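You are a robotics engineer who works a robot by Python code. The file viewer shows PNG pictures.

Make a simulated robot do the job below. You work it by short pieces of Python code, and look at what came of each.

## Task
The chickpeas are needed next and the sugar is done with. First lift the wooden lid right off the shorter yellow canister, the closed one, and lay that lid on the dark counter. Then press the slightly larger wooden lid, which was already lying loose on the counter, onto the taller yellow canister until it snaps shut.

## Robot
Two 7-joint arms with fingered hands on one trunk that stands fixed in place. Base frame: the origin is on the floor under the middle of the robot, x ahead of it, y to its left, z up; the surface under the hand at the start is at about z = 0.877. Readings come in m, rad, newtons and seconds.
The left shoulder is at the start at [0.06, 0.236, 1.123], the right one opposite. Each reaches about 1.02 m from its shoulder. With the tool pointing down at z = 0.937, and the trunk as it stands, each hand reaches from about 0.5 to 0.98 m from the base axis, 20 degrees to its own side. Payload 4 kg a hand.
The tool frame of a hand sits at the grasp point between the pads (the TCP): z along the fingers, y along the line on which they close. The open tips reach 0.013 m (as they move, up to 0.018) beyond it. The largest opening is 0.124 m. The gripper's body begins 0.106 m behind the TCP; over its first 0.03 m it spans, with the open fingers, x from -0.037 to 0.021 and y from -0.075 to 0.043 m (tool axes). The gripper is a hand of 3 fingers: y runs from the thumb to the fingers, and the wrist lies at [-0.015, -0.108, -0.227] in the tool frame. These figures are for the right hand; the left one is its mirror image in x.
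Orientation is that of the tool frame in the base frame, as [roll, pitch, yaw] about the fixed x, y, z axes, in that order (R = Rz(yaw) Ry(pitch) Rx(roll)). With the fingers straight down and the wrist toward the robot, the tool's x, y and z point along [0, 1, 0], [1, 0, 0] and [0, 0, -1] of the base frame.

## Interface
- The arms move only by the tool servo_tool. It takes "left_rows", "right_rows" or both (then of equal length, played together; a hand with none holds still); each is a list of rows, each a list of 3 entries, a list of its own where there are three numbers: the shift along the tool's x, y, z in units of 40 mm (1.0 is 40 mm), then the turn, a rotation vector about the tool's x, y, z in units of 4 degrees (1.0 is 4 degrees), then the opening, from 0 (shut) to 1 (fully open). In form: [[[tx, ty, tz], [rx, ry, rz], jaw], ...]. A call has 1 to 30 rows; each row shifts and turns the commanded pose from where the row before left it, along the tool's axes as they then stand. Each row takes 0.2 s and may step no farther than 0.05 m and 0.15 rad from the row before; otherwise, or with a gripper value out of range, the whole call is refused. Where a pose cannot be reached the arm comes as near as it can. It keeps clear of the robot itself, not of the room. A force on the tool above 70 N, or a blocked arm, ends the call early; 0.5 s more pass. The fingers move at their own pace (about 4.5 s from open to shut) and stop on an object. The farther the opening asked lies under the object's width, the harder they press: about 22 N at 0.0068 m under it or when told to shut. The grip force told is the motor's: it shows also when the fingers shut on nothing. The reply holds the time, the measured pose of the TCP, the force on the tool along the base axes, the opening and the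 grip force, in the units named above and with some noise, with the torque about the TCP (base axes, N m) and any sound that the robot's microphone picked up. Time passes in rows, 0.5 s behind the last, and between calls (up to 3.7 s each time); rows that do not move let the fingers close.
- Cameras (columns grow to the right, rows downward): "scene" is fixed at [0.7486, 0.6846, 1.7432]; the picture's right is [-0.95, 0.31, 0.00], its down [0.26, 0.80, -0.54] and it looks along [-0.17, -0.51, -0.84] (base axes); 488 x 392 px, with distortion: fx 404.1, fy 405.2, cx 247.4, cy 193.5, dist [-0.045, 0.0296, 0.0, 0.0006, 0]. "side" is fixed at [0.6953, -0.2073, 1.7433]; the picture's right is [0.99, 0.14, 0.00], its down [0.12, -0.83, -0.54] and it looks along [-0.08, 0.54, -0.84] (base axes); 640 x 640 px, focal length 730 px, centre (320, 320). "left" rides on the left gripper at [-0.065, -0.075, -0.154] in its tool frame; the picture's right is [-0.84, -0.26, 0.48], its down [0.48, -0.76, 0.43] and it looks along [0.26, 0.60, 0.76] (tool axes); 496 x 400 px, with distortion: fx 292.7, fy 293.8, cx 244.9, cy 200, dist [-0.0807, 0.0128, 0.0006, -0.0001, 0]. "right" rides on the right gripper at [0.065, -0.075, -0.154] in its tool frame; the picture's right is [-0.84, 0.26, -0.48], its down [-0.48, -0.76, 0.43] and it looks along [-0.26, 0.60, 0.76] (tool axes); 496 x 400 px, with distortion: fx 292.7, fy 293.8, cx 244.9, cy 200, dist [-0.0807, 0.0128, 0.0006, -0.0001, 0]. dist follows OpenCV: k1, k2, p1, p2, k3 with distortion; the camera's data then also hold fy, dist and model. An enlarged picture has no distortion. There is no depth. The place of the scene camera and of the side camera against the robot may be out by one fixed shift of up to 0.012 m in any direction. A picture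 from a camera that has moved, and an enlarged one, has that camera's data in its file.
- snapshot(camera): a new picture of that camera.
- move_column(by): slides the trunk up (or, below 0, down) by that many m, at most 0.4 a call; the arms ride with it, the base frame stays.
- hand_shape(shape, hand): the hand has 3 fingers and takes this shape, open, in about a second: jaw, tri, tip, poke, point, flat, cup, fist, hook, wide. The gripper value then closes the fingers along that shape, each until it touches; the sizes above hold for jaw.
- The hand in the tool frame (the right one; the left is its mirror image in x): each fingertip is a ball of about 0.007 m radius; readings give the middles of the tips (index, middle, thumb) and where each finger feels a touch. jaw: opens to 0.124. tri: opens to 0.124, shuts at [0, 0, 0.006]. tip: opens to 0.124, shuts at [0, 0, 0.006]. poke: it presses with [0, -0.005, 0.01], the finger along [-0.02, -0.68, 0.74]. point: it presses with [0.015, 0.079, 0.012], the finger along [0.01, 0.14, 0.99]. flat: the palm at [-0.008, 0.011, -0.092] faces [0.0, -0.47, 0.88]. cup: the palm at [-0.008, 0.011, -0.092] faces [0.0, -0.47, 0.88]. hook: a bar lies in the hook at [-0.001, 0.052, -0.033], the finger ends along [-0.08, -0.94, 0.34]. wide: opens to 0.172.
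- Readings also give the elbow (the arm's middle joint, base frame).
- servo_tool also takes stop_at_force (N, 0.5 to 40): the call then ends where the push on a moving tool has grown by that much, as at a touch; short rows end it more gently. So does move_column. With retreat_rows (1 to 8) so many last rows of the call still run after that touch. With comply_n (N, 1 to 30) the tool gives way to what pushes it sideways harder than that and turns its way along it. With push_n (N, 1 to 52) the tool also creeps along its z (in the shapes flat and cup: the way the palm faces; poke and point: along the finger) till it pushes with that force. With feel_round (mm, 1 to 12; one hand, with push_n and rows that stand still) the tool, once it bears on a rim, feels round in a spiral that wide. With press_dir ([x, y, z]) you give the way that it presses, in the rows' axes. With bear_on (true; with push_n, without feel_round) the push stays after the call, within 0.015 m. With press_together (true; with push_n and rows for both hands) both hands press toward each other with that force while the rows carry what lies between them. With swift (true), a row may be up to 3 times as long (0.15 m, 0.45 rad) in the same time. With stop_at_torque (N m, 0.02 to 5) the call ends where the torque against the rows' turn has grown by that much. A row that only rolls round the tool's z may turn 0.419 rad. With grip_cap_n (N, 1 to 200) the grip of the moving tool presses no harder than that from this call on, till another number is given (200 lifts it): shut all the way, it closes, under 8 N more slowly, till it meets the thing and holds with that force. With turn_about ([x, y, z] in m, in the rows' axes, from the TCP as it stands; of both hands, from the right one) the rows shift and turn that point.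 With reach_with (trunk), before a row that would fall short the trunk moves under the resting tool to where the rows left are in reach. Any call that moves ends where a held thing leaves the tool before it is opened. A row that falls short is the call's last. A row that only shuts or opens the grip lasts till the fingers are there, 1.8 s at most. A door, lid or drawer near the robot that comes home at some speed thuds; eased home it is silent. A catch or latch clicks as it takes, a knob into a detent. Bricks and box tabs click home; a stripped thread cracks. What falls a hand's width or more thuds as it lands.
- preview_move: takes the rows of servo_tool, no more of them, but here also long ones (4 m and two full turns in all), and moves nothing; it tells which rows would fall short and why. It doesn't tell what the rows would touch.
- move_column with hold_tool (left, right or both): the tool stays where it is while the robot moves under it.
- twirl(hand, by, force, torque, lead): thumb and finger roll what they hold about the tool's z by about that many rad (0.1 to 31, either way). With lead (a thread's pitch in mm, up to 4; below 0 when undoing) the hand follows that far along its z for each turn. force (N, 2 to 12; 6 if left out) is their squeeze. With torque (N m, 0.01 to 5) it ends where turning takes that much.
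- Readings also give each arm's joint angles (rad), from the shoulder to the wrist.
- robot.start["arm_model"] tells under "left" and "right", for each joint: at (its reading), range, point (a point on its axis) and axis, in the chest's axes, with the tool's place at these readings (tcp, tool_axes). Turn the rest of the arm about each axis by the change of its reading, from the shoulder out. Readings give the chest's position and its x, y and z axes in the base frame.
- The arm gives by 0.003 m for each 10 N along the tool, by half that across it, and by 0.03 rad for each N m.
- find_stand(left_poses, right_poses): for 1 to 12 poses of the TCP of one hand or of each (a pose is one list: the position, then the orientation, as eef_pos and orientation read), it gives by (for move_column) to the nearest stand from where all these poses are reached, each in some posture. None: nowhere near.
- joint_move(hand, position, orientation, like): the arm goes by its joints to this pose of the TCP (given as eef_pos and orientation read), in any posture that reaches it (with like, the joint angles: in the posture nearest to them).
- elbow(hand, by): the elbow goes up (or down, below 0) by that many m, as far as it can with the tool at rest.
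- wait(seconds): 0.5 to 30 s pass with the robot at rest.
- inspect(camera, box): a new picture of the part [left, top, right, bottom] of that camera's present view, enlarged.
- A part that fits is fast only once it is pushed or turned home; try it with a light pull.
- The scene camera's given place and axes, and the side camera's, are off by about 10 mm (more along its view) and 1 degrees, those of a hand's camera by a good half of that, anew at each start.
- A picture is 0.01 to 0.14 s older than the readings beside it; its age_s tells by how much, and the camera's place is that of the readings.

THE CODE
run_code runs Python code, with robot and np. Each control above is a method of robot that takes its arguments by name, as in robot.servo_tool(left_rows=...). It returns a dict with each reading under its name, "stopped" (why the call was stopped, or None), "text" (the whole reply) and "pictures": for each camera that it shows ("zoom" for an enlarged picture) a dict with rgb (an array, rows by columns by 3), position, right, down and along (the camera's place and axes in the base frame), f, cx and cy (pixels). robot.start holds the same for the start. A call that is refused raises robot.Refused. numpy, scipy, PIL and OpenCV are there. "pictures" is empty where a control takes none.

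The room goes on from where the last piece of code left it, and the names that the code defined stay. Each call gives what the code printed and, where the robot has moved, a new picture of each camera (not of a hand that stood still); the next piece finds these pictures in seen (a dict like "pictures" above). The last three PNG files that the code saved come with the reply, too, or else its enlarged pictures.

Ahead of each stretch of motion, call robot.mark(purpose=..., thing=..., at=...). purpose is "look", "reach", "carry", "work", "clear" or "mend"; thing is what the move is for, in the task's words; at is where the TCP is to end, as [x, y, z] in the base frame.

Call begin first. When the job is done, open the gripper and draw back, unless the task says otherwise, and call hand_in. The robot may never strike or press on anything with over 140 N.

Request:
begin()

```text
The code runs in /workdir/runs/start0.
t: 0.0
left_eef_pos: [0.3851, 0.3511, 1.1754]
left_orientation: [3.141, 0.0, 1.571]
left_contact_force: [-0.3, 0.2, 0.3]
left_ft_torque: [-0.01, 0.01, -0.01]
left_gripper_width: 0.1234
left_finger_force: 0.0
left_shape: jaw
left_fingertips: [[-0.0082, 0.0691, 0.0051], [0.0094, 0.0694, 0.0046], [-0.0002, -0.0687, 0.0021]]
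left_joint angles: [0.11, -0.483, -0.009, 2.33, -0.356, 0.628, -0.019]
left_elbow: [-0.0916, 0.3488, 1.4783]
right_eef_pos: [0.5948, 0.0053, 1.1614]
right_orientation: [-3.141, 0.0, 1.571]
right_contact_force: [0.2, 0.4, 0.4]
right_ft_torque: [-0.03, -0.01, 0.0]
right_gripper_width: 0.1236
right_finger_force: 0.0
right_shape: jaw
right_fingertips: [[0.008, 0.0684, 0.0047], [-0.0089, 0.0693, 0.0052], [0.0005, -0.0692, 0.002]]
right_joint angles: [-1.176, 0.503, -0.74, 1.763, -0.457, 0.621, 0.782]
right_elbow: [0.1651, -0.1673, 1.5034]
trunk travel left (down, up): [-0.486, 0.104]
chest position: [0.0003, 0.0009, 1.1231]
chest axes: [[1.0, 0.0, -0.0008], [0.0, 1.0, -0.0008], [0.0008, 0.0008, 1.0]]
at 0 s; pictures: scene, right, left, side
```

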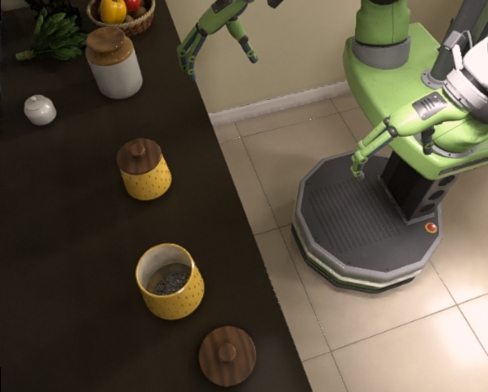

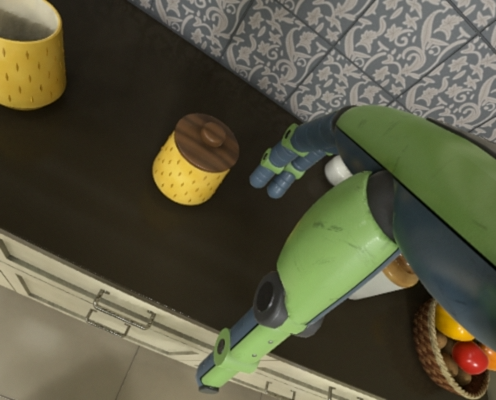

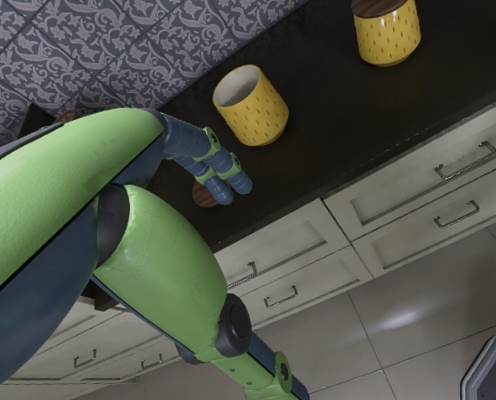

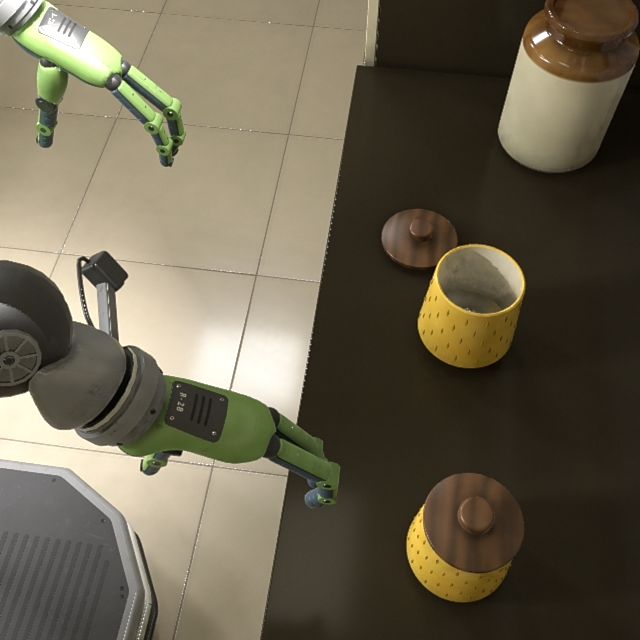

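```python
import json
from PIL import Image
S=robot.start
print(S.keys())
for k,v in S['pictures'].items():
    print(k,{a:(b if a!='rgb' else b.shape) for a,b in v.items()})
print(S['arm_model'])
Z={}
def zoom(name,cam,box):
    r=robot.inspect(camera=cam,box=box)
    p=r['pictures']['zoom']
    Z[name]=p
    Image.fromarray(p['rgb']).save(name+'.png')
    print(name,{a:(b if a!='rgb' else b.shape) for a,b in p.items()})
    return p
zoom('s_short','side',[390,455,550,615])
zoom('s_tall','side',[395,225,555,385])
zoom('s_lid','side',[365,185,475,295])
```

```text
dict_keys(['stopped', 'text', 't', 'left_eef_pos', 'left_orientation', 'left_contact_force', 'left_ft_torque', 'left_gripper_width', 'left_finger_force', 'left_shape', 'left_fingertips', 'left_joint angles', 'left_elbow', 'right_eef_pos', 'right_orientation', 'right_contact_force', 'right_ft_torque', 'right_gripper_width', 'right_finger_force', 'right_shape', 'right_fingertips', 'right_joint angles', 'right_elbow', 'trunk travel left (down, up)', 'chest position', 'chest axes', 'pictures', 'arm_model'])
scene {'position': array([0.7486, 0.6846, 1.7432]), 'right': array([-0.9514,  0.3079,  0.    ]), 'down': array([ 0.2595,  0.8017, -0.5385]), 'along': array([-0.1658, -0.5124, -0.8426]), 'f': 404.1, 'cx': 247.4, 'cy': 193.5, 'fy': 405.2, 'dist': array([-0.045 ,  0.0296,  0.    ,  0.0006,  0.    ]), 'model': 'radial', 'age_s': 0.054, 'rgb': (392, 488, 3)}
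right {'position': array([0.5197, 0.0688, 1.3162]), 'right': array([ 0.2572, -0.8364,  0.484 ]), 'down': array([-0.7603, -0.4843, -0.4329]), 'along': array([ 0.5965, -0.2567, -0.7604]), 'f': 292.7, 'cx': 244.9, 'cy': 200.0, 'fy': 293.8, 'dist': array([-0.0807,  0.0128,  0.0006, -0.0001,  0.    ]), 'model': 'radial', 'age_s': 0.042, 'rgb': (400, 496, 3)}
left {'position': array([0.3097, 0.287 , 1.3301]), 'right': array([-0.2572, -0.838 , -0.4813]), 'down': array([-0.761 ,  0.4825, -0.4335]), 'along': array([ 0.5955,  0.2547, -0.7619]), 'f': 292.7, 'cx': 244.9, 'cy': 200.0, 'fy': 293.8, 'dist': array([-0.0807,  0.0128,  0.0006, -0.0001,  0.    ]), 'model': 'radial', 'age_s': 0.027, 'rgb': (400, 496, 3)}
side {'position': array([ 0.6953, -0.2073,  1.7433]), 'right': array([0.9904, 0.1385, 0.    ]), 'down': array([ 0.1163, -0.8315, -0.5432]), 'along': array([-0.0752,  0.538 , -0.8396]), 'f': 730.2, 'cx': 320.0, 'cy': 320.0, 'age_s': 0.088, 'rgb': (640, 640, 3)}
{'left': {'at': [0.10926, -0.48398, -0.0082, 2.32949, -0.3564, 0.62779, -0.01868], 'range': [[-2.25147, 2.25147], [-1.46608, 2.05949], [-2.56563, 2.56563], [0.03491, 2.56563], [-2.86234, 2.86234], [-2.00713, 2.00713], [-3.00197, 3.00197]], 'point': [[0.0592, 0.1758, -0.1612], [0.0591, 0.2347, 0.0005], [0.0038, 0.2651, 0.1018], [-0.0906, 0.3462, 0.3538], [0.0336, 0.3618, 0.3541], [0.2752, 0.3646, 0.2803], [0.3174, 0.3647, 0.2245]], 'axis': [[-0.0008, 0.3421, 0.9397], [-0.1088, 0.9341, -0.3402], [0.4632, -0.2552, -0.8488], [-0.1159, 0.932, -0.3434], [-0.9563, -0.0113, 0.2921], [-0.015, 0.9998, -0.0105], [-0.6026, -0.0006, 0.7981]], 'slides': [False, False, False, False, False, False, False], 'tcp': [0.383, 0.3497, 0.0537], 'tool_axes': [[-0.0001, 1.0, 0.0008], [1.0, 0.0001, 0.0009], [0.0009, 0.0008, -1.0]]}, 'right': {'at':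 [-1.1767, 0.50353, -0.73915, 1.76261, -0.45745, 0.62116, 0.78121], 'range': [[-2.25147, 2.25147], [-1.46608, 2.05949], [-2.56563, 2.56563], [0.03491, 2.56563], [-2.86234, 2.86234], [-2.00713, 2.00713], [-3.00197, 3.00197]], 'point': [[0.0592, -0.1774, -0.1615], [0.0591, -0.2365, 0.0001], [0.0811, -0.2225, 0.1165], [0.1666, -0.1726, 0.3796], [0.2776, -0.1159, 0.368], [0.4847, -0.0123, 0.2671], [0.5268, -0.0122, 0.2112]], 'axis': [[0.0008, 0.3437, -0.9391], [-0.9235, 0.3606, 0.1312], [0.1844, 0.1173, 0.9758], [-0.4558, 0.8898, -0.0208], [0.8196, 0.4105, -0.3997], [-0.5623, 0.7103, -0.4235], [0.6025, 0.0011, -0.7982]], 'slides': [False, False, False, False, False, False, False], 'tcp': [0.5924, 0.0031, 0.0405], 'tool_axes': [[-0.0004, 1.0, 0.001], [1.0, 0.0004, 0.0008], [0.0008, 0.0011, -1.0]]}}
s_short {'position': array([ 0.6953, -0.2073,  1.7433]), 'right': array([0.9904, 0.1385, 0.    ]), 'down': array([ 0.1163, -0.8315, -0.5432]), 'along': array([-0.0752,  0.538 , -0.8396]), 'f': 2920.9, 'cx': -280.0, 'cy': -540.0, 'age_s': 0.088, 'rgb': (640, 640, 3)}
s_tall {'position': array([ 0.6953, -0.2073,  1.7433]), 'right': array([0.9904, 0.1385, 0.    ]), 'down': array([ 0.1163, -0.8315, -0.5432]), 'along': array([-0.0752,  0.538 , -0.8396]), 'f': 2920.9, 'cx': -300.0, 'cy': 380.0, 'age_s': 0.088, 'rgb': (640, 640, 3)}
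s_lid {'position': array([ 0.6953, -0.2073,  1.7433]), 'right': array([0.9904, 0.1385, 0.    ]), 'down': array([ 0.1163, -0.8315, -0.5432]), 'along': array([-0.0752,  0.538 , -0.8396]), 'f': 4248.6, 'cx': -261.8, 'cy': 785.5, 'age_s': 0.088, 'rgb': (640, 640, 3)}
at 0 s; pictures: s_short.png, s_tall.png, s_lid.png
```

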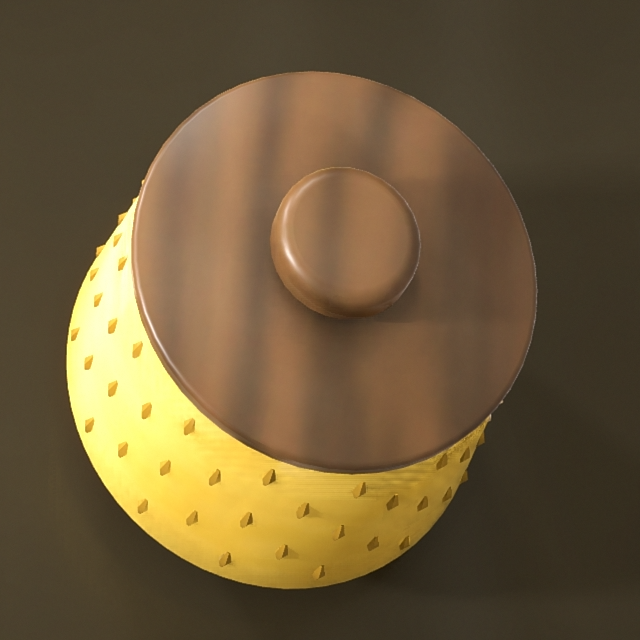

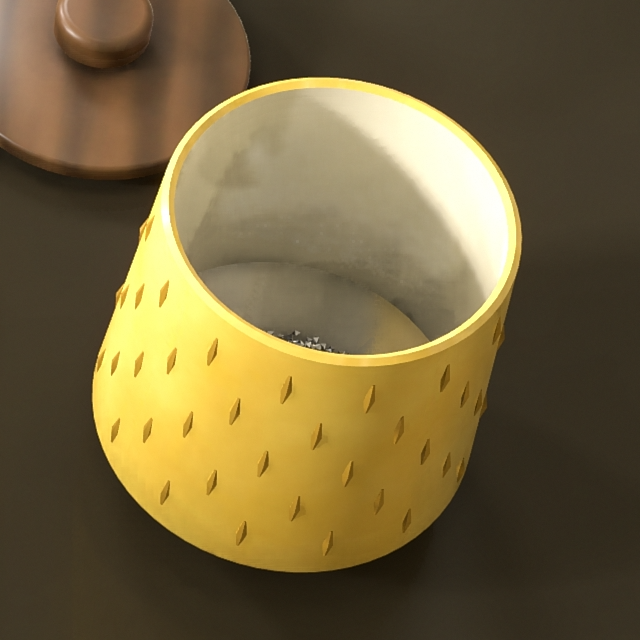

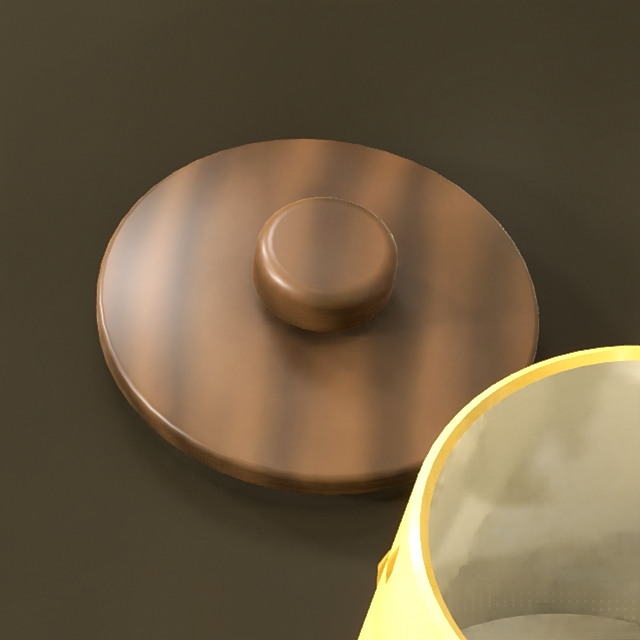

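```python
zoom('c_short','scene',[104,128,186,210])
zoom('c_tall','scene',[125,235,215,325])
zoom('c_lid','scene',[187,310,269,392])
```

```text
c_short {'position': array([0.7486, 0.6846, 1.7432]), 'right': array([-0.9514,  0.3079,  0.    ]), 'down': array([ 0.2595,  0.8017, -0.5385]), 'along': array([-0.1658, -0.5124, -0.8426]), 'f': 1922.6, 'cx': 733.5, 'cy': 312.8, 'age_s': 0.054, 'rgb': (392, 488, 3)}
c_tall {'position': array([0.7486, 0.6846, 1.7432]), 'right': array([-0.9514,  0.3079,  0.    ]), 'down': array([ 0.2595,  0.8017, -0.5385]), 'along': array([-0.1658, -0.5124, -0.8426]), 'f': 1743.7, 'cx': 580.4, 'cy': -178.8, 'age_s': 0.054, 'rgb': (392, 488, 3)}
c_lid {'position': array([0.7486, 0.6846, 1.7432]), 'right': array([-0.9514,  0.3079,  0.    ]), 'down': array([ 0.2595,  0.8017, -0.5385]), 'along': array([-0.1658, -0.5124, -0.8426]), 'f': 1897.8, 'cx': 336.3, 'cy': -547.7, 'age_s': 0.054, 'rgb': (392, 488, 3)}
at 0 s; pictures: c_short.png, c_tall.png, c_lid.png
```

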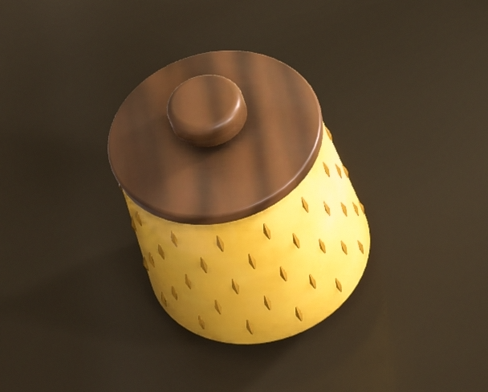

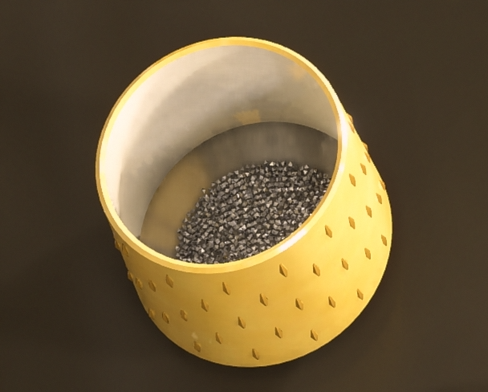

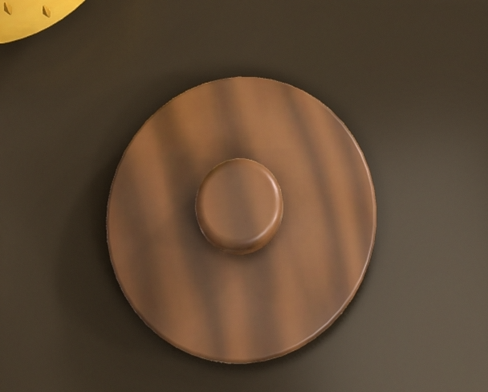

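```python
zoom('r_short','right',[140,100,255,215])
zoom('l_tall','left',[200,55,300,155])
zoom('l_short','left',[340,0,430,90])
```

```text
r_short {'position': array([0.5197, 0.0688, 1.3162]), 'right': array([ 0.2572, -0.8364,  0.484 ]), 'down': array([-0.7603, -0.4843, -0.4329]), 'along': array([ 0.5965, -0.2567, -0.7604]), 'f': 988.3, 'cx': 411.3, 'cy': 343.2, 'age_s': 0.042, 'rgb': (394, 496, 3)}
l_tall {'position': array([0.3097, 0.287 , 1.3301]), 'right': array([-0.2572, -0.838 , -0.4813]), 'down': array([-0.761 ,  0.4825, -0.4335]), 'along': array([ 0.5955,  0.2547, -0.7619]), 'f': 1120.3, 'cx': 227.9, 'cy': 566.2, 'age_s': 0.027, 'rgb': (394, 496, 3)}
l_short {'position': array([0.3097, 0.287 , 1.3301]), 'right': array([-0.2572, -0.838 , -0.4813]), 'down': array([-0.761 ,  0.4825, -0.4335]), 'along': array([ 0.5955,  0.2547, -0.7619]), 'f': 1129.0, 'cx': -322.7, 'cy': 825.8, 'age_s': 0.027, 'rgb': (394, 496, 3)}
at 0 s; pictures: r_short.png, l_tall.png, l_short.png
```

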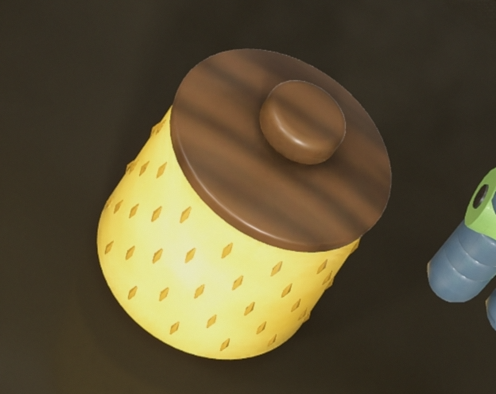

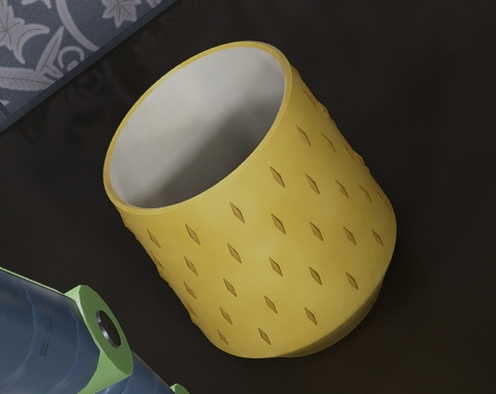

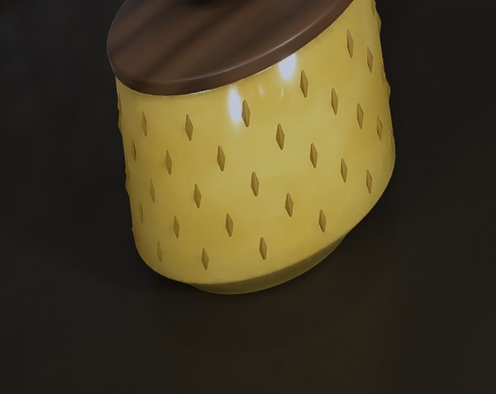

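```python
import cv2
from scipy.optimize import least_squares
from scipy.spatial.transform import Rotation as Rot
def ray(p,u,v):
    if 'dist' in p and p.get('dist') is not None:
        K=np.array([[p['f'],0,p['cx']],[0,p.get('fy',p['f']),p['cy']],[0,0,1.]])
        x,y=cv2.undistortPoints(np.array([[[u,v]]],float),K,np.array(p['dist']))[0,0]
    else:
        x=(u-p['cx'])/p['f'];y=(v-p['cy'])/p['f']
    d=p['right']*x+p['down']*y+p['along']
    return np.array(p['position'],float),d/np.linalg.norm(d)
def proj(p,X):
    X=np.atleast_2d(X)-p['position']
    c=np.stack([X@p['right'],X@p['down'],X@p['along']],1)
    if 'dist' in p and p.get('dist') is not None:
        K=np.array([[p['f'],0,p['cx']],[0,p.get('fy',p['f']),p['cy']],[0,0,1.]])
        return cv2.projectPoints(c,np.zeros(3),np.zeros(3),K,np.array(p['dist']))[0][:,0]
    return np.stack([c[:,0]/c[:,2]*p['f']+p['cx'],c[:,1]/c[:,2]*p['f']+p['cy']],1)
def onz(p,u,v,z):
    o,d=ray(p,u,v);return o+d*(z-o[2])/d[2]
def tri(obs):
    A=np.zeros((3,3));b=np.zeros(3)
    for p,u,v in obs:
        o,d=ray(p,u,v);M=np.eye(3)-np.outer(d,d);A+=M;b+=M@o
    X=np.linalg.solve(A,b)
    return X,[round(float(np.linalg.norm(np.cross(X-ray(p,u,v)[0],ray(p,u,v)[1]))),4) for p,u,v in obs]
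def circ(P):
    A=np.c_[2*P[:,0],2*P[:,1],np.ones(len(P))];s=np.linalg.lstsq(A,(P[:,:2]**2).sum(1),rcond=None)[0]
    r=np.sqrt(s[2]+s[0]**2+s[1]**2);return s[0],s[1],r,np.std(np.hypot(P[:,0]-s[0],P[:,1]-s[1]))
def circz(p,pts,z):
    return np.round(circ(np.array([onz(p,u,v,z) for u,v in pts])),4)
print('knob short',tri([(Z['s_short'],349,234),(Z['c_short'],205,102),(Z['r_short'],308,113)]))
print('knob short',tri([(Z['s_short'],349,234),(Z['c_short'],205,102)]))
print('knob loose',tri([(Z['s_lid'],327,246),(Z['c_lid'],238,201)]))
E={}
E['s_short']=[(310,71),(225,93),(165,143),(133,240),(150,325),(215,415),(300,460),(380,465),(460,432),(520,360),(537,285),(510,190),(440,113),(380,83)]
E['c_short']=[(230,51),(170,62),(125,97),(108,145),(130,192),(190,214),(250,204),(300,168),(322,118),(305,78),(270,57)]
E['r_short']=[(245,49),(200,62),(175,100),(188,155),(235,210),(300,240),(355,232),(390,185),(372,125),(320,72),(285,55)]
E['s_tall']=[(320,77),(240,95),(180,145),(161,205),(185,280),(250,341),(350,366),(440,350),(500,300),(521,240),(495,165),(430,105),(380,85)]
E['c_tall']=[(235,37),(170,53),(120,98),(96,165),(110,225),(150,262),(205,273),(270,256),(325,205),(347,140),(325,80),(285,48)]
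E['l_tall']=[(250,41),(200,56),(150,92),(115,135),(103,178),(115,205),(145,215),(200,200),(250,162),(283,115),(292,75),(278,48)]
for z in [0.97,0.98,0.99,1.0,1.01]:
    print(z,[ (k,circz(Z[k],E[k],z)) for k in ['s_short','c_short','r_short']])
for z in [1.0,1.01,1.02,1.03,1.04]:
    print(z,[ (k,circz(Z[k],E[k],z)) for k in ['s_tall','c_tall','l_tall']])
E['s_lid']=[(305,139),(220,155),(140,205),(99,290),(120,370),(190,445),(300,478),(400,468),(538,310),(510,240),(440,172),(380,149)]
E['c_lid']=[(243,77),(180,95),(130,148),(107,230),(125,300),(175,348),(235,361),(300,343),(355,288),(375,212),(355,138),(305,92)]
for z in [0.877,0.89,0.9,0.91]:
    print(z,[ (k,circz(Z[k],E[k],z)) for k in ['s_lid','c_lid']])
```

```text
knob short (array([0.816821  , 0.04850923, 1.02487921]), [0.0027, 0.0087, 0.0068])
knob short (array([0.81540966, 0.04925047, 1.0173791 ]), [0.0045, 0.0045])
knob loose (array([0.74209128, 0.51544733, 0.90333892]), [0.0048, 0.0048])
0.97 [('s_short', array([8.241e-01, 5.790e-02, 5.350e-02, 3.000e-04])), ('c_short', array([8.134e-01, 2.800e-02, 5.310e-02, 7.000e-04])), ('r_short', array([8.598e-01, 4.360e-02, 5.460e-02, 7.000e-04]))]
0.98 [('s_short', array([8.224e-01, 5.440e-02, 5.280e-02, 3.000e-04])), ('c_short', array([8.126e-01, 3.650e-02, 5.240e-02, 7.000e-04])), ('r_short', array([8.50e-01, 4.43e-02, 5.30e-02, 7.00e-04]))]
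0.99 [('s_short', array([8.208e-01, 5.100e-02, 5.210e-02, 3.000e-04])), ('c_short', array([8.117e-01, 4.500e-02, 5.170e-02, 6.000e-04])), ('r_short', array([8.401e-01, 4.510e-02, 5.140e-02, 7.000e-04]))]
1.0 [('s_short', array([8.191e-01, 4.760e-02, 5.140e-02, 3.000e-04])), ('c_short', array([8.109e-01, 5.350e-02, 5.110e-02, 6.000e-04])), ('r_short', array([8.303e-01, 4.580e-02, 4.980e-02, 6.000e-04]))]
1.01 [('s_short', array([8.174e-01, 4.410e-02, 5.070e-02, 3.000e-04])), ('c_short', array([8.101e-01, 6.190e-02, 5.040e-02, 6.000e-04])), ('r_short', array([8.205e-01, 4.650e-02, 4.830e-02, 6.000e-04]))]
1.0 [('s_tall', array([8.195e-01, 3.572e-01, 5.610e-02, 5.000e-04])), ('c_tall', array([8.112e-01, 3.506e-01, 5.620e-02, 6.000e-04])), ('l_tall', array([0.8251, 0.3387, 0.0553, 0.0012]))]
1.01 [('s_tall', array([8.178e-01, 3.496e-01, 5.530e-02, 5.000e-04])), ('c_tall', array([8.103e-01, 3.551e-01, 5.540e-02, 6.000e-04])), ('l_tall', array([0.8095, 0.3372, 0.0537, 0.0011]))]
1.02 [('s_tall', array([8.161e-01, 3.420e-01, 5.460e-02, 4.000e-04])), ('c_tall', array([8.095e-01, 3.596e-01, 5.470e-02, 5.000e-04])), ('l_tall', array([0.7939, 0.3356, 0.052 , 0.0011]))]
1.03 [('s_tall', array([8.145e-01, 3.344e-01, 5.380e-02, 4.000e-04])), ('c_tall', array([8.086e-01, 3.641e-01, 5.390e-02, 5.000e-04])), ('l_tall', array([0.7783, 0.334 , 0.0503, 0.0011]))]
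1.04 [('s_tall', array([8.128e-01, 3.268e-01, 5.310e-02, 4.000e-04])), ('c_tall', array([8.078e-01, 3.686e-01, 5.320e-02, 5.000e-04])), ('l_tall', array([0.7626, 0.3325, 0.0486, 0.001 ]))]
0.877 [('s_lid', array([7.475e-01, 5.174e-01, 5.730e-02, 7.000e-04])), ('c_lid', array([7.373e-01, 5.160e-01, 5.780e-02, 7.000e-04]))]
0.89 [('s_lid', array([7.467e-01, 5.065e-01, 5.640e-02, 7.000e-04])), ('c_lid', array([7.375e-01, 5.186e-01, 5.690e-02, 7.000e-04]))]
0.9 [('s_lid', array([7.461e-01, 4.981e-01, 5.580e-02, 7.000e-04])), ('c_lid', array([7.376e-01, 5.205e-01, 5.630e-02, 7.000e-04]))]
0.91 [('s_lid', array([7.455e-01, 4.898e-01, 5.510e-02, 7.000e-04])), ('c_lid', array([7.377e-01, 5.224e-01, 5.560e-02, 7.000e-04]))]
at 0 s; pictures: none, as the robot has not moved
```

```python
np.set_printoptions(suppress=True,precision=4,linewidth=160)
def zoom(name,cam,box):
    r=robot.inspect(camera=cam,box=box)
    p=r['pictures']['zoom'];p['cam']=cam
    Z[name]=p
    Image.fromarray(p['rgb']).save(name+'.png')
    return p
for k in Z: Z[k]['cam']={'s':'side','c':'scene','r':'right','l':'left'}[k[0]]
zoom('s_rf','side',[265,420,372,527])
zoom('s_lf','side',[25,50,205,230])
zoom('c_rf','scene',[165,10,275,98])
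```

```text
at 0 s; pictures: s_rf.png, s_lf.png, c_rf.png
```

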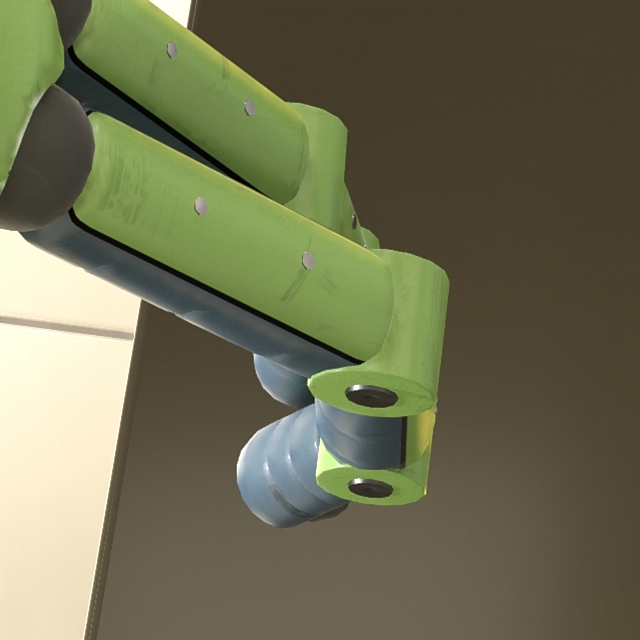

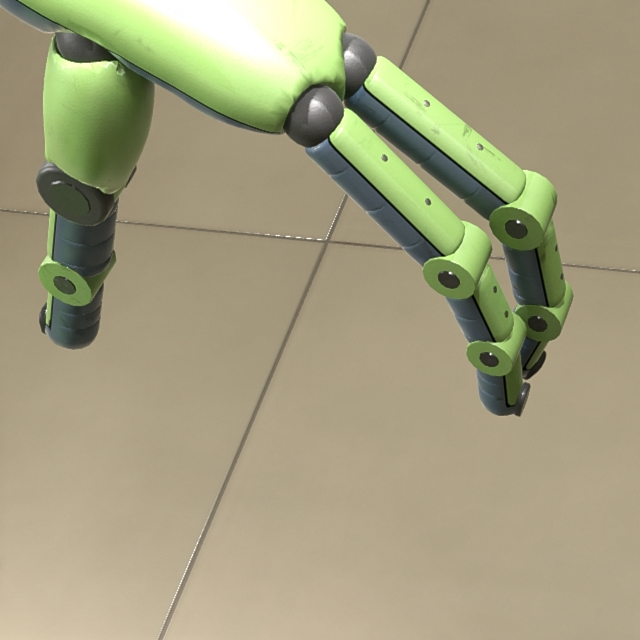

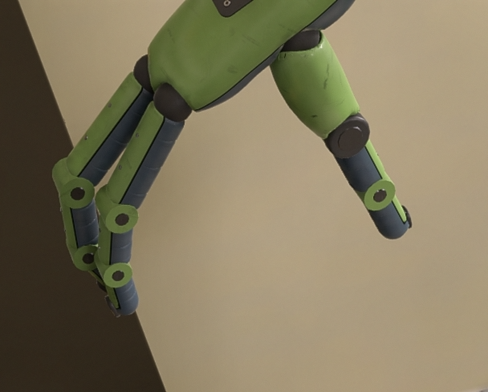

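```python
zoom('c_lf','scene',[340,110,450,198])
zoom('r_f','right',[230,130,330,210])
zoom('l_f','left',[175,135,275,215])
for n,h in [('s_rf','right'),('s_lf','left'),('c_rf','right'),('c_lf','left'),('r_f','right'),('l_f','left')]:
    R=Rot.from_euler('xyz',S[h+'_orientation']).as_matrix()
    T=np.array(S[h+'_fingertips'])@R.T+S[h+'_eef_pos']
    print(n,proj(Z[n],T).round(1).tolist(), Z[n]['f']*0.007/np.linalg.norm(T[0]-Z[n]['position']))
```

```text
s_rf [[320.2, 337.8], [309.6, 455.5], [-650.9, 252.2]] 48.718766659557
s_lf [[518.1, 390.9], [532.8, 349.2], [90.8, 321.5]] 21.893463789191497
c_rf [[104.8, 302.1], [95.0, 280.5], [372.1, 228.7]] 13.858268931122495
c_lf [[31.6, 264.9], [50.5, 298.7], [347.4, 191.9]] 16.92061003803088
r_f [[113.5, 259.9], [201.8, 310.7], [-149.1, 1312.6]] 45.20188225353004
l_f [[300.4, 231.7], [205.7, 284.4], [554.3, 1283.3]] 45.16312188060833
at 0 s; pictures: c_lf.png, r_f.png, l_f.png
```

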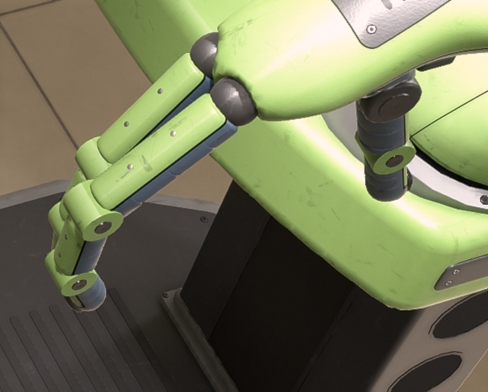

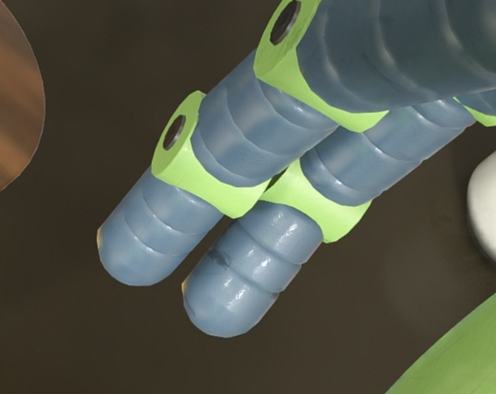

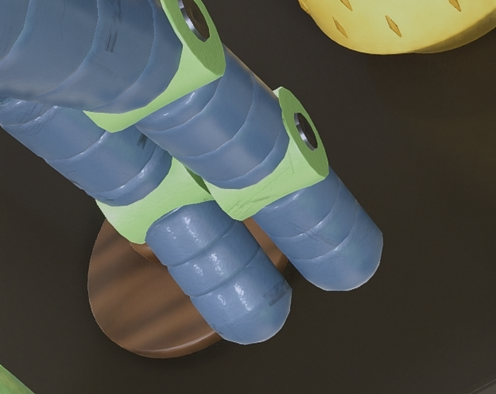

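```python
CAMS=['scene','side','left','right']
COR={c:np.zeros(6) for c in CAMS}
def corr(p,c=None):
    c=COR[p['cam']] if c is None else c
    M=np.stack([p['right'],p['down'],p['along']],1)
    M2=M@Rot.from_rotvec(c[3:]).as_matrix()
    q=dict(p);q['position']=p['position']+M@c[:3];q['right'],q['down'],q['along']=M2.T
    return q
def RR(s,h): return Rot.from_euler('xyz',s[h+'_orientation']).as_matrix()
def tips(s,h): return np.array(s[h+'_fingertips'])@RR(s,h).T+s[h+'_eef_pos']
TR,TL=tips(S,'right'),tips(S,'left')
for c in CAMS:
    Z['0'+c]=dict(S['pictures'][c],cam=c)
KP=[('s_rf',TR[0],302,357),('s_rf',TR[1],286,477),('s_lf',TL[0],500,394),('s_lf',TL[2],73,325),
('c_rf',TR[0],124,302),('c_rf',TR[2],393,223),('c_lf',TL[1],89,294),('c_lf',TL[2],384,184),
('r_f',TR[0],141,243),('r_f',TR[1],226,294),('l_f',TL[0],339,247),('l_f',TL[1],247,300)]
E['l_f']=[(103,222),(90,255),(88,285),(100,320),(125,342),(160,350),(195,343)]
CIR={'short':(['s_short','c_short','r_short'],[.818,.048,1.0,.051]),'tall':(['s_tall','c_tall','l_tall'],[.815,.35,1.008,.0555]),'lid':(['s_lid','c_lid','l_f'],[.742,.515,.895,.056])}
PT={'kshort':([('s_short',349,234),('c_short',205,102),('r_short',308,113)],[.818,.048,1.02]),'klid':([('s_lid',327,246),('c_lid',238,201)],[.742,.515,.91])}
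def ba():
    cn=list(CIR);pn=list(PT)
    x0=np.concatenate([COR[c] for c in CAMS]+[CIR[k][1] for k in cn]+[PT[k][1] for k in pn])
    def res(x,show=False):
        C={c:x[6*i:6*i+6] for i,c in enumerate(CAMS)};r=[]
        Q={}
        def q(n):
            if n not in Q: Q[n]=corr(Z[n],C[Z[n]['cam']])
            return Q[n]
        for c in CAMS:
            s=1 if c in('scene','side') else .6
            r+=list(C[c]/(s*np.array([.009,.009,.013,.012,.012,.012])))
        for n,X,u,v in KP:
            o,d=ray(q(n),u,v);e=np.cross(X-o,d);r+=list(e/.001)
            if show: print(n,np.linalg.norm(e).round(4),end='; ')
        i=24
        for k in cn:
            cx,cy,z,rad=x[i:i+4];i+=4
            for n in CIR[k][0]:
                P=np.array([onz(q(n),u,v,z) for u,v in E[n]]);e=np.hypot(P[:,0]-cx,P[:,1]-cy)-rad
                r+=list(e/.001*np.sqrt(6/len(e)))
                if show: print(n,np.sqrt((e**2).mean()).round(4),end='; ')
        for k in pn:
            X=x[i:i+3];i+=3
            for n,u,v in PT[k][0]:
                o,d=ray(q(n),u,v);e=np.cross(X-o,d);r+=list(e/.001)
                if show: print(n,np.linalg.norm(e).round(4),end='; ')
        return np.array(r)
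    s=least_squares(res,x0);x=s.x;res(x,True);print()
    sd=np.sqrt(np.diag(np.linalg.inv(s.jac.T@s.jac)))
    for i,c in enumerate(CAMS): COR[c]=x[6*i:6*i+6];print(c,COR[c])
    i=24;out={}
    for k in cn: out[k]=x[i:i+4];print(k,x[i:i+4],sd[i:i+4]);i+=4
    for k in pn: out[k]=x[i:i+3];print(k,x[i:i+3],sd[i:i+3]);i+=3
    return out
O=ba()
sc=corr(Z['0scene']);sd_=corr(Z['0side'])
print('edge',[onz(sc,*uv,.877) for uv in [(165,0),(212,130),(310,388)]],[onz(sd_,*uv,.877) for uv in [(357,67),(262,635)]])
print('white jar',onz(sc,121,80,.877),'small pot',onz(sc,41,113,.877),'basket',onz(sc,122,15,.877),'big jar',onz(sd_,548,130,.877))
```

```text
s_rf 0.0005; s_rf 0.0003; s_lf 0.0003; s_lf 0.0007; c_rf 0.0003; c_rf 0.0007; c_lf 0.0009; c_lf 0.0013; r_f 0.0002; r_f 0.0006; l_f 0.0005; l_f 0.0004; s_short 0.0005; c_short 0.0006; r_short 0.0009; s_tall 0.0005; c_tall 0.0005; l_tall 0.0009; s_lid 0.0007; c_lid 0.0006; l_f 0.0008; s_short 0.0003; c_short 0.0005; r_short 0.0002; s_lid 0.0001; c_lid 0.0001; 
scene [-0.0057  0.0017  0.0099  0.0031 -0.0083  0.0089]
side [ 0.0029 -0.0007  0.0057  0.0012  0.0007  0.0029]
left [-0.0027 -0.0033 -0.0026 -0.0054 -0.0163 -0.0068]
right [-0.0054  0.0028 -0.0111 -0.0032  0.0029 -0.0015]
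short [0.8202 0.0496 1.0034 0.0505] [0.0011 0.001  0.0014 0.0003]
tall [0.8199 0.3488 1.0128 0.0548] [0.0012 0.001  0.0015 0.0003]
lid [0.75   0.5088 0.8892 0.0564] [0.0015 0.0013 0.0025 0.0003]
kshort [0.8199 0.0497 1.0245] [0.0012 0.0011 0.0016]
klid [0.7496 0.5085 0.9128] [0.0016 0.0014 0.0027]
edge [array([ 0.6165, -0.755 ,  0.877 ]), array([ 0.6196, -0.0812,  0.877 ]), array([0.615 , 0.6152, 0.877 ])] [array([0.6133, 0.9018, 0.877 ]), array([ 0.6138, -0.067 ,  0.877 ])]
white jar [ 0.8346 -0.373   0.877 ] small pot [ 1.0819 -0.3103  0.877 ] basket [ 0.7823 -0.7154  0.877 ] big jar [0.9512 0.7823 0.877 ]
at 0 s; pictures: none, as the robot has not moved
```

```python
R0=np.array([[0,1,0],[1,0,0],[0,0,-1.]]).T
CMD={h:[np.array(S[h+'_eef_pos'],float),RR(S,h),1.0] for h in('left','right')}
LAST=S
def show(r,hs=('left','right')):
    global LAST
    LAST=r
    print('t',r['t'],'stopped',r['stopped'])
    for l in r['text'].split('\n'):
        if l.startswith('t:') or l.startswith('chest a'): continue
        if any(l.startswith(o+'_') for o in('left','right') if o not in hs): continue
        print('  ',l)
def Ryaw(deg): return Rot.from_euler('z',deg,degrees=True).as_matrix()@R0
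def bez(P,n=200):
    t=np.linspace(0,1,n)[:,None];P=[np.array(p,float)[None]*np.ones_like(t) for p in P]
    while len(P)>1: P=[a*(1-t)+b*t for a,b in zip(P[:-1],P[1:])]
    return P[0]
def plan(h,ctrl,n,R1=None,jaw=None,ease=True):
    p0,Ra,j0=CMD[h];R1=Ra if R1 is None else R1;jaw=j0 if jaw is None else jaw
    C=bez([p0]+list(ctrl));L=np.r_[0,np.cumsum(np.linalg.norm(np.diff(C,axis=0),axis=1))]
    t=np.arange(1,n+1)/n;s=(1-np.cos(np.pi*t))/2 if ease else t
    rv=Rot.from_matrix(Ra.T@R1).as_rotvec();rows=[];p=p0;R=Ra
    for k in s:
        q=np.array([np.interp(k*L[-1],L,C[:,i]) for i in range(3)]);Rn=Ra@Rot.from_rotvec(rv*k).as_matrix()
        rows.append([(R.T@(q-p)/.04).tolist(),(np.degrees(Rot.from_matrix(R.T@Rn).as_rotvec())/4).tolist(),float(jaw)]);p=q;R=Rn
    return rows,[p,R,jaw]
def go(h,ctrl,n,R1=None,jaw=None,ease=True,hold=0,**kw):
    rows,end=plan(h,ctrl,n,R1,jaw,ease)
    rows+=[[[0,0,0],[0,0,0],end[2]]]*hold
    r=robot.servo_tool(**{h+'_rows':rows},**kw)
    CMD[h]=end
    if r['stopped']: CMD[h][0]=np.array(r[h+'_eef_pos'],float)
    show(r,(h,));print('   cmd',CMD[h][0]);return r
tgt=[0.820,0.0497,1.066]
rows,end=plan('right',[[0.80,0.046,1.15],tgt],12,Ryaw(10),0.5)
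print(robot.preview_move(right_rows=rows)['text'])
o=lambda d:Rot.from_matrix(Ryaw(d)).as_euler('xyz').tolist()
print(robot.find_stand(right_poses=[[.82,.05,1.02]+o(10),[.82,.05,1.08]+o(10),[.77,-.115,.91]+o(10)],left_poses=[[.75,.509,.91]+o(0),[.82,.349,1.03]+o(0),[.82,.349,1.09]+o(0)])['text'])
```

```text
every row is in reach
right fingertips at the last pose, as now bent (base frame): [[0.885, 0.068, 1.063], [0.888, 0.052, 1.063], [0.751, 0.037, 1.066]]
by: 0.1
at 0 s; pictures: scene, side
```

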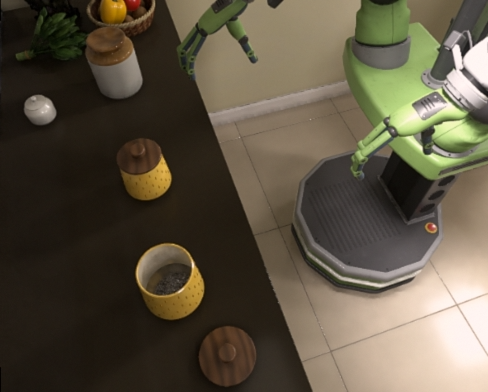

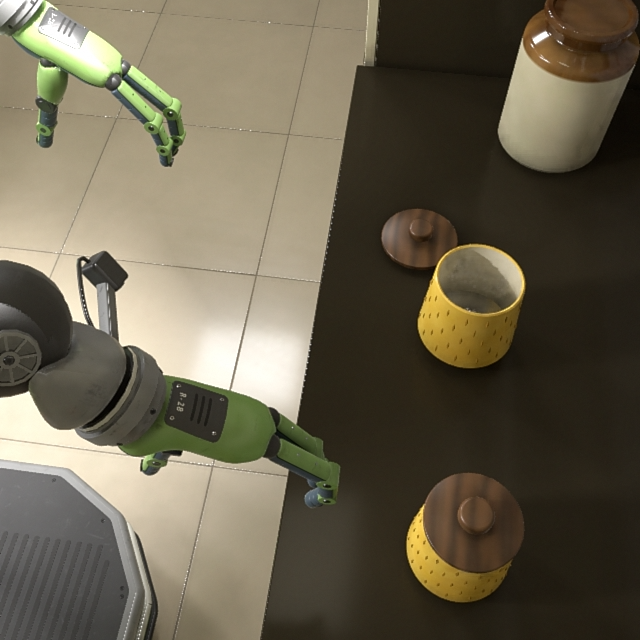

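```python
def prev(h,poses):
    p,R,j=CMD[h];rows=[]
    for q,Rn in poses:
        q=np.array(q);rows.append([(R.T@(q-p)/.04).tolist(),(np.degrees(Rot.from_matrix(R.T@Rn).as_rotvec())/4).tolist(),j]);p=q;R=Rn
    print(h,robot.preview_move(**{h+'_rows':rows})['text'])
for y in (0,10):
    prev('right',[(q,Ryaw(y)) for q in [[.82,.05,1.07],[.82,.05,1.02],[.82,.05,1.08],[.77,-.115,1.05],[.77,-.115,.905]]])
for y in (0,10):
    prev('left',[(q,Ryaw(y)) for q in [[.72,.5,1.1],[.75,.509,.96],[.75,.509,.905],[.75,.509,1.08],[.82,.349,1.08],[.82,.349,1.02],[.82,.349,1.12]]])
for q in [[.82,.05,1.02],[.82,.05,1.08],[.77,-.115,.91]]: print(q,robot.find_stand(right_poses=[q+o(10)])['text'])
for q in [[.75,.509,.91],[.82,.349,1.03],[.82,.349,1.09]]: print(q,robot.find_stand(left_poses=[q+o(0)])['text'])
```

```text
right every row is in reach
right fingertips at the last pose, as now bent (base frame): [[0.838, -0.108, 0.902], [0.838, -0.125, 0.902], [0.7, -0.116, 0.905]]
right every row is in reach
right fingertips at the last pose, as now bent (base frame): [[0.835, -0.096, 0.902], [0.838, -0.113, 0.902], [0.701, -0.128, 0.905]]
left every row is in reach
left fingertips at the last pose, as now bent (base frame): [[0.888, 0.34, 1.115], [0.888, 0.357, 1.115], [0.75, 0.349, 1.119]]
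left every row is in reach
left fingertips at the last pose, as now bent (base frame): [[0.888, 0.353, 1.115], [0.885, 0.369, 1.115], [0.751, 0.337, 1.119]]
[0.82, 0.05, 1.02] by: 0.1
[0.82, 0.05, 1.08] by: 0.1
[0.77, -0.115, 0.91] by: 0.0
[0.75, 0.509, 0.91] by: 0.0
[0.82, 0.349, 1.03] by: 0.1
[0.82, 0.349, 1.09] by: 0.1
at 0 s; pictures: scene, side
```

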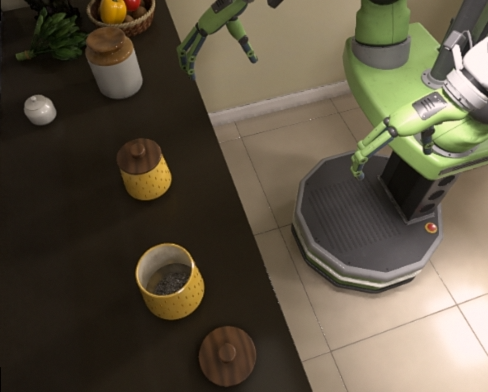

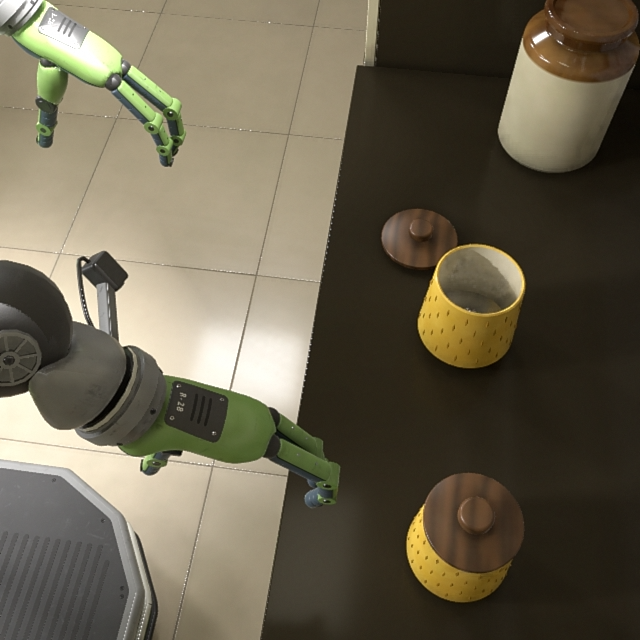

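```python
tgt=[0.820,0.0497,1.062]
robot.mark(purpose='reach',thing='wooden lid on the shorter yellow canister',at=[0.820,0.0497,1.024])
r=go('right',[[0.81,0.048,1.15],tgt],13,Ryaw(10),0.5)
r1=r
def zat(name,cam,X,half,res=None):
    p=dict((res or seen)[cam],cam=cam) if (res or None) else dict(robot.snapshot(camera=cam)['pictures'][cam],cam=cam)
    u,v=proj(corr(p),np.array(X,float))[0];H,W=p['rgb'].shape[:2]
    s=half*p['f']/((np.array(X)-p['position'])@p['along'])
    sx=s*W/H
    return zoom(name,cam,[int(max(0,u-sx)),int(max(0,v-s)),int(min(W,u+sx)),int(min(H,v+s))])
zat('r1','right',[.82,.05,1.02],.07)
zat('s1','side',[.82,.05,1.03],.075)
zat('c1','scene',[.82,.05,1.03],.075)
for n in['r1','s1','c1']: print(n,proj(corr(Z[n]),np.vstack([tips(r1,'right'),O['kshort']])).round(1).tolist())
```

```text
t 3.7 stopped None
   right_eef_pos: [0.8194, 0.0483, 1.063]
   right_orientation: [-3.139, 0.005, 1.746]
   right_contact_force: [0.0, -0.1, -0.4]
   right_ft_torque: [0.01, 0.01, 0.06]
   right_gripper_width: 0.0613
   right_finger_force: 0.0
   right_shape: jaw
   right_fingertips: [[0.0078, 0.0379, 0.0047], [-0.0095, 0.0374, 0.0051], [0.0005, -0.0393, 0.0059]]
   right_joint angles: [-0.578, 1.035, -0.358, 0.951, -0.211, 0.688, 0.305]
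   right_elbow: [0.3695, -0.1195, 1.3457]
   right joints allow a turn about the tool's z of: [0.873, -0.873]
   trunk travel left (down, up): [-0.486, 0.104]
   chest position: [0.0015, 0.0004, 1.1222]
   cmd [0.82   0.0497 1.062 ]
r1 [[311.9, 69.4], [348.9, 92.4], [267.0, 286.0], [257.8, 189.0]]
s1 [[502.5, 247.8], [514.5, 323.1], [167.4, 293.7], [317.7, 330.2]]
c1 [[140.2, 201.4], [127.2, 169.9], [329.4, 114.2], [251.2, 209.3]]
at 4 s; pictures: scene, right, side, r1.png, s1.png, c1.png
```

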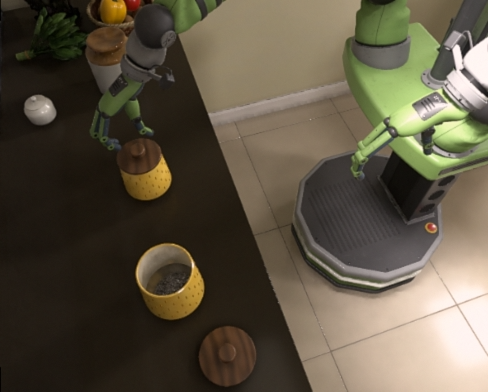

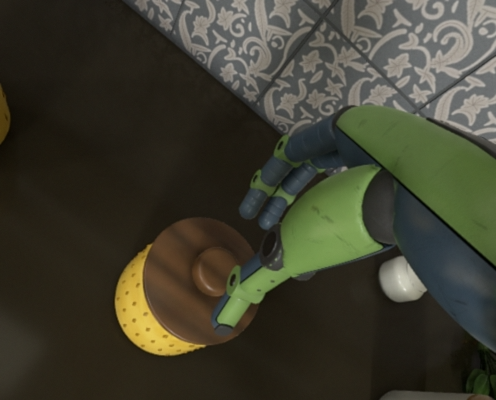

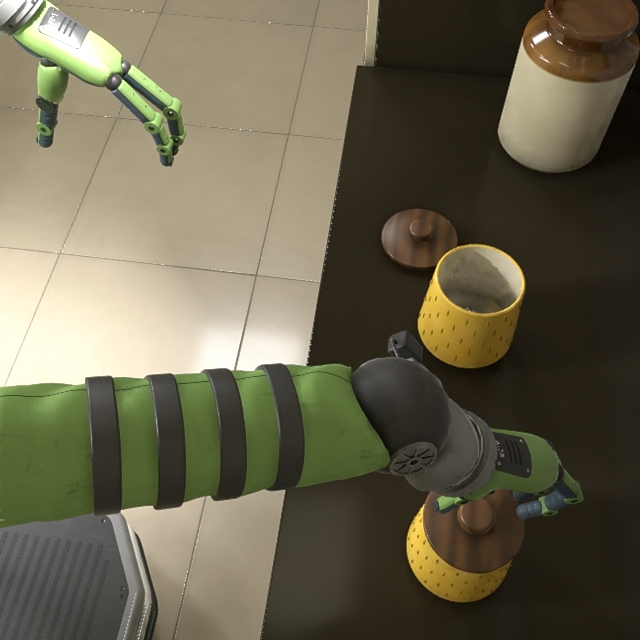

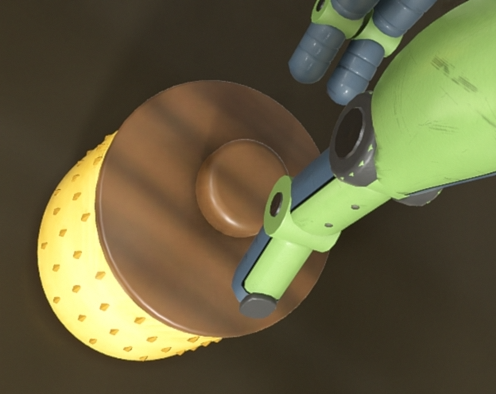

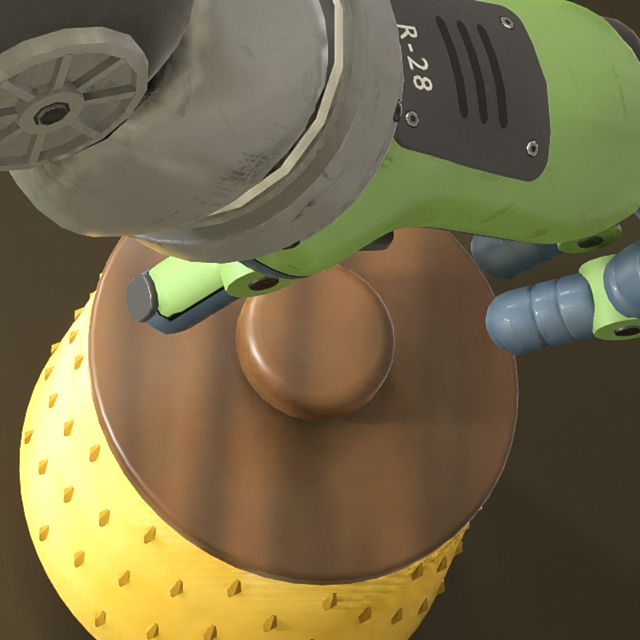

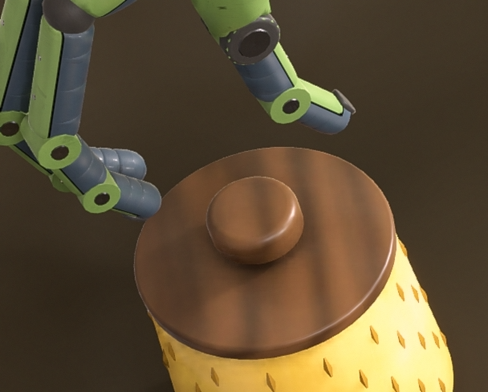

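```python
T1=tips(r1,'right')
KP+=[('r1',T1[0],307,66),('r1',T1[1],344,88),('r1',T1[2],254,285),('s1',T1[0],504,246),('s1',T1[1],519,322),('s1',T1[2],172,301),('c1',T1[0],143,200),('c1',T1[1],129,168),('c1',T1[2],332,116)]
E['r1']=[(215,80),(165,91),(125,121),(101,170),(100,222),(118,270),(160,312),(215,332),(285,320),(315,282),(315,143),(290,112),(255,88)]
CIR['short'][0].append('r1')
PT['kshort'][0].extend([('r1',249,183),('s1',319,331),('c1',252,208)])
O=ba()
```

```text
s_rf 0.0004; s_rf 0.0004; s_lf 0.0003; s_lf 0.0008; c_rf 0.0007; c_rf 0.0008; c_lf 0.0011; c_lf 0.001; r_f 0.0018; r_f 0.0021; l_f 0.0005; l_f 0.0005; r1 0.0002; r1 0.0007; r1 0.0014; s1 0.001; s1 0.0012; s1 0.0014; c1 0.0006; c1 0.0004; c1 0.0012; s_short 0.0006; c_short 0.0006; r_short 0.0009; r1 0.0009; s_tall 0.0005; c_tall 0.0005; l_tall 0.0009; s_lid 0.0007; c_lid 0.0006; l_f 0.0009; s_short 0.0002; c_short 0.0002; r_short 0.0002; r1 0.0009; s1 0.0003; c1 0.0005; s_lid 0.0; c_lid 0.0; 
scene [-0.0055  0.0017  0.009   0.0027 -0.0085  0.008 ]
side [0.0019 0.0008 0.0066 0.0036 0.002  0.002 ]
left [-0.0022 -0.0034 -0.0024 -0.0057 -0.0187 -0.0064]
right [-0.0027  0.0063 -0.0103  0.0072 -0.0021 -0.012 ]
short [0.8205 0.0505 1.0036 0.0506] [0.0005 0.0005 0.0009 0.0002]
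tall [0.82   0.3496 1.013  0.0548] [0.0008 0.0007 0.0012 0.0003]
lid [0.7501 0.5098 0.8899 0.0564] [0.0011 0.001  0.0019 0.0003]
kshort [0.8201 0.0504 1.0246] [0.0006 0.0006 0.001 ]
klid [0.7496 0.5094 0.9135] [0.0012 0.0012 0.0023]
at 4 s; pictures: none, as the robot has not moved
```

```python
robot.mark(purpose='reach',thing='wooden lid on the shorter yellow canister',at=[0.8205,0.051,1.021])
rows,end=plan('right',[[0.8208,0.0513,1.021]],6,None,0.45)
rows+=[[[0,0,0],[0,0,0],0.0]]
r=robot.servo_tool(right_rows=rows);CMD['right']=end;CMD['right'][2]=0.0
show(r,('right',));r2=r
zat('r2','right',[.82,.05,1.0],.08)
zat('s2','side',[.82,.05,.97],.09)
zat('c2','scene',[.82,.05,.97],.1)
```

```text
t 7.1 stopped None
   right_eef_pos: [0.8188, 0.0513, 1.0232]
   right_orientation: [-3.141, 0.005, 1.746]
   right_contact_force: [-1.5, 1.1, 2.1]
   right_ft_torque: [0.04, -0.09, 0.0]
   right_gripper_width: 0.0322
   right_finger_force: 22.1
   right_shape: jaw
   right_fingertips: [[0.0091, 0.0199, 0.004], [-0.0092, 0.0207, 0.0056], [-0.0011, -0.0247, 0.0084]]
   right_touch: [[0.006, 0.0171, 0.0056], [-0.0082, 0.0171, 0.0062], [0.0007, -0.0159, -0.0009]]
   right_joint angles: [-0.572, 1.07, -0.367, 0.997, -0.216, 0.609, 0.328]
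   right_elbow: [0.379, -0.1131, 1.3369]
   right joints allow a turn about the tool's z of: [0.873, -1.047]
   trunk travel left (down, up): [-0.486, 0.104]
   chest position: [0.0012, 0.0004, 1.1222]
at 7 s; pictures: scene, right, side, r2.png, s2.png, c2.png
```

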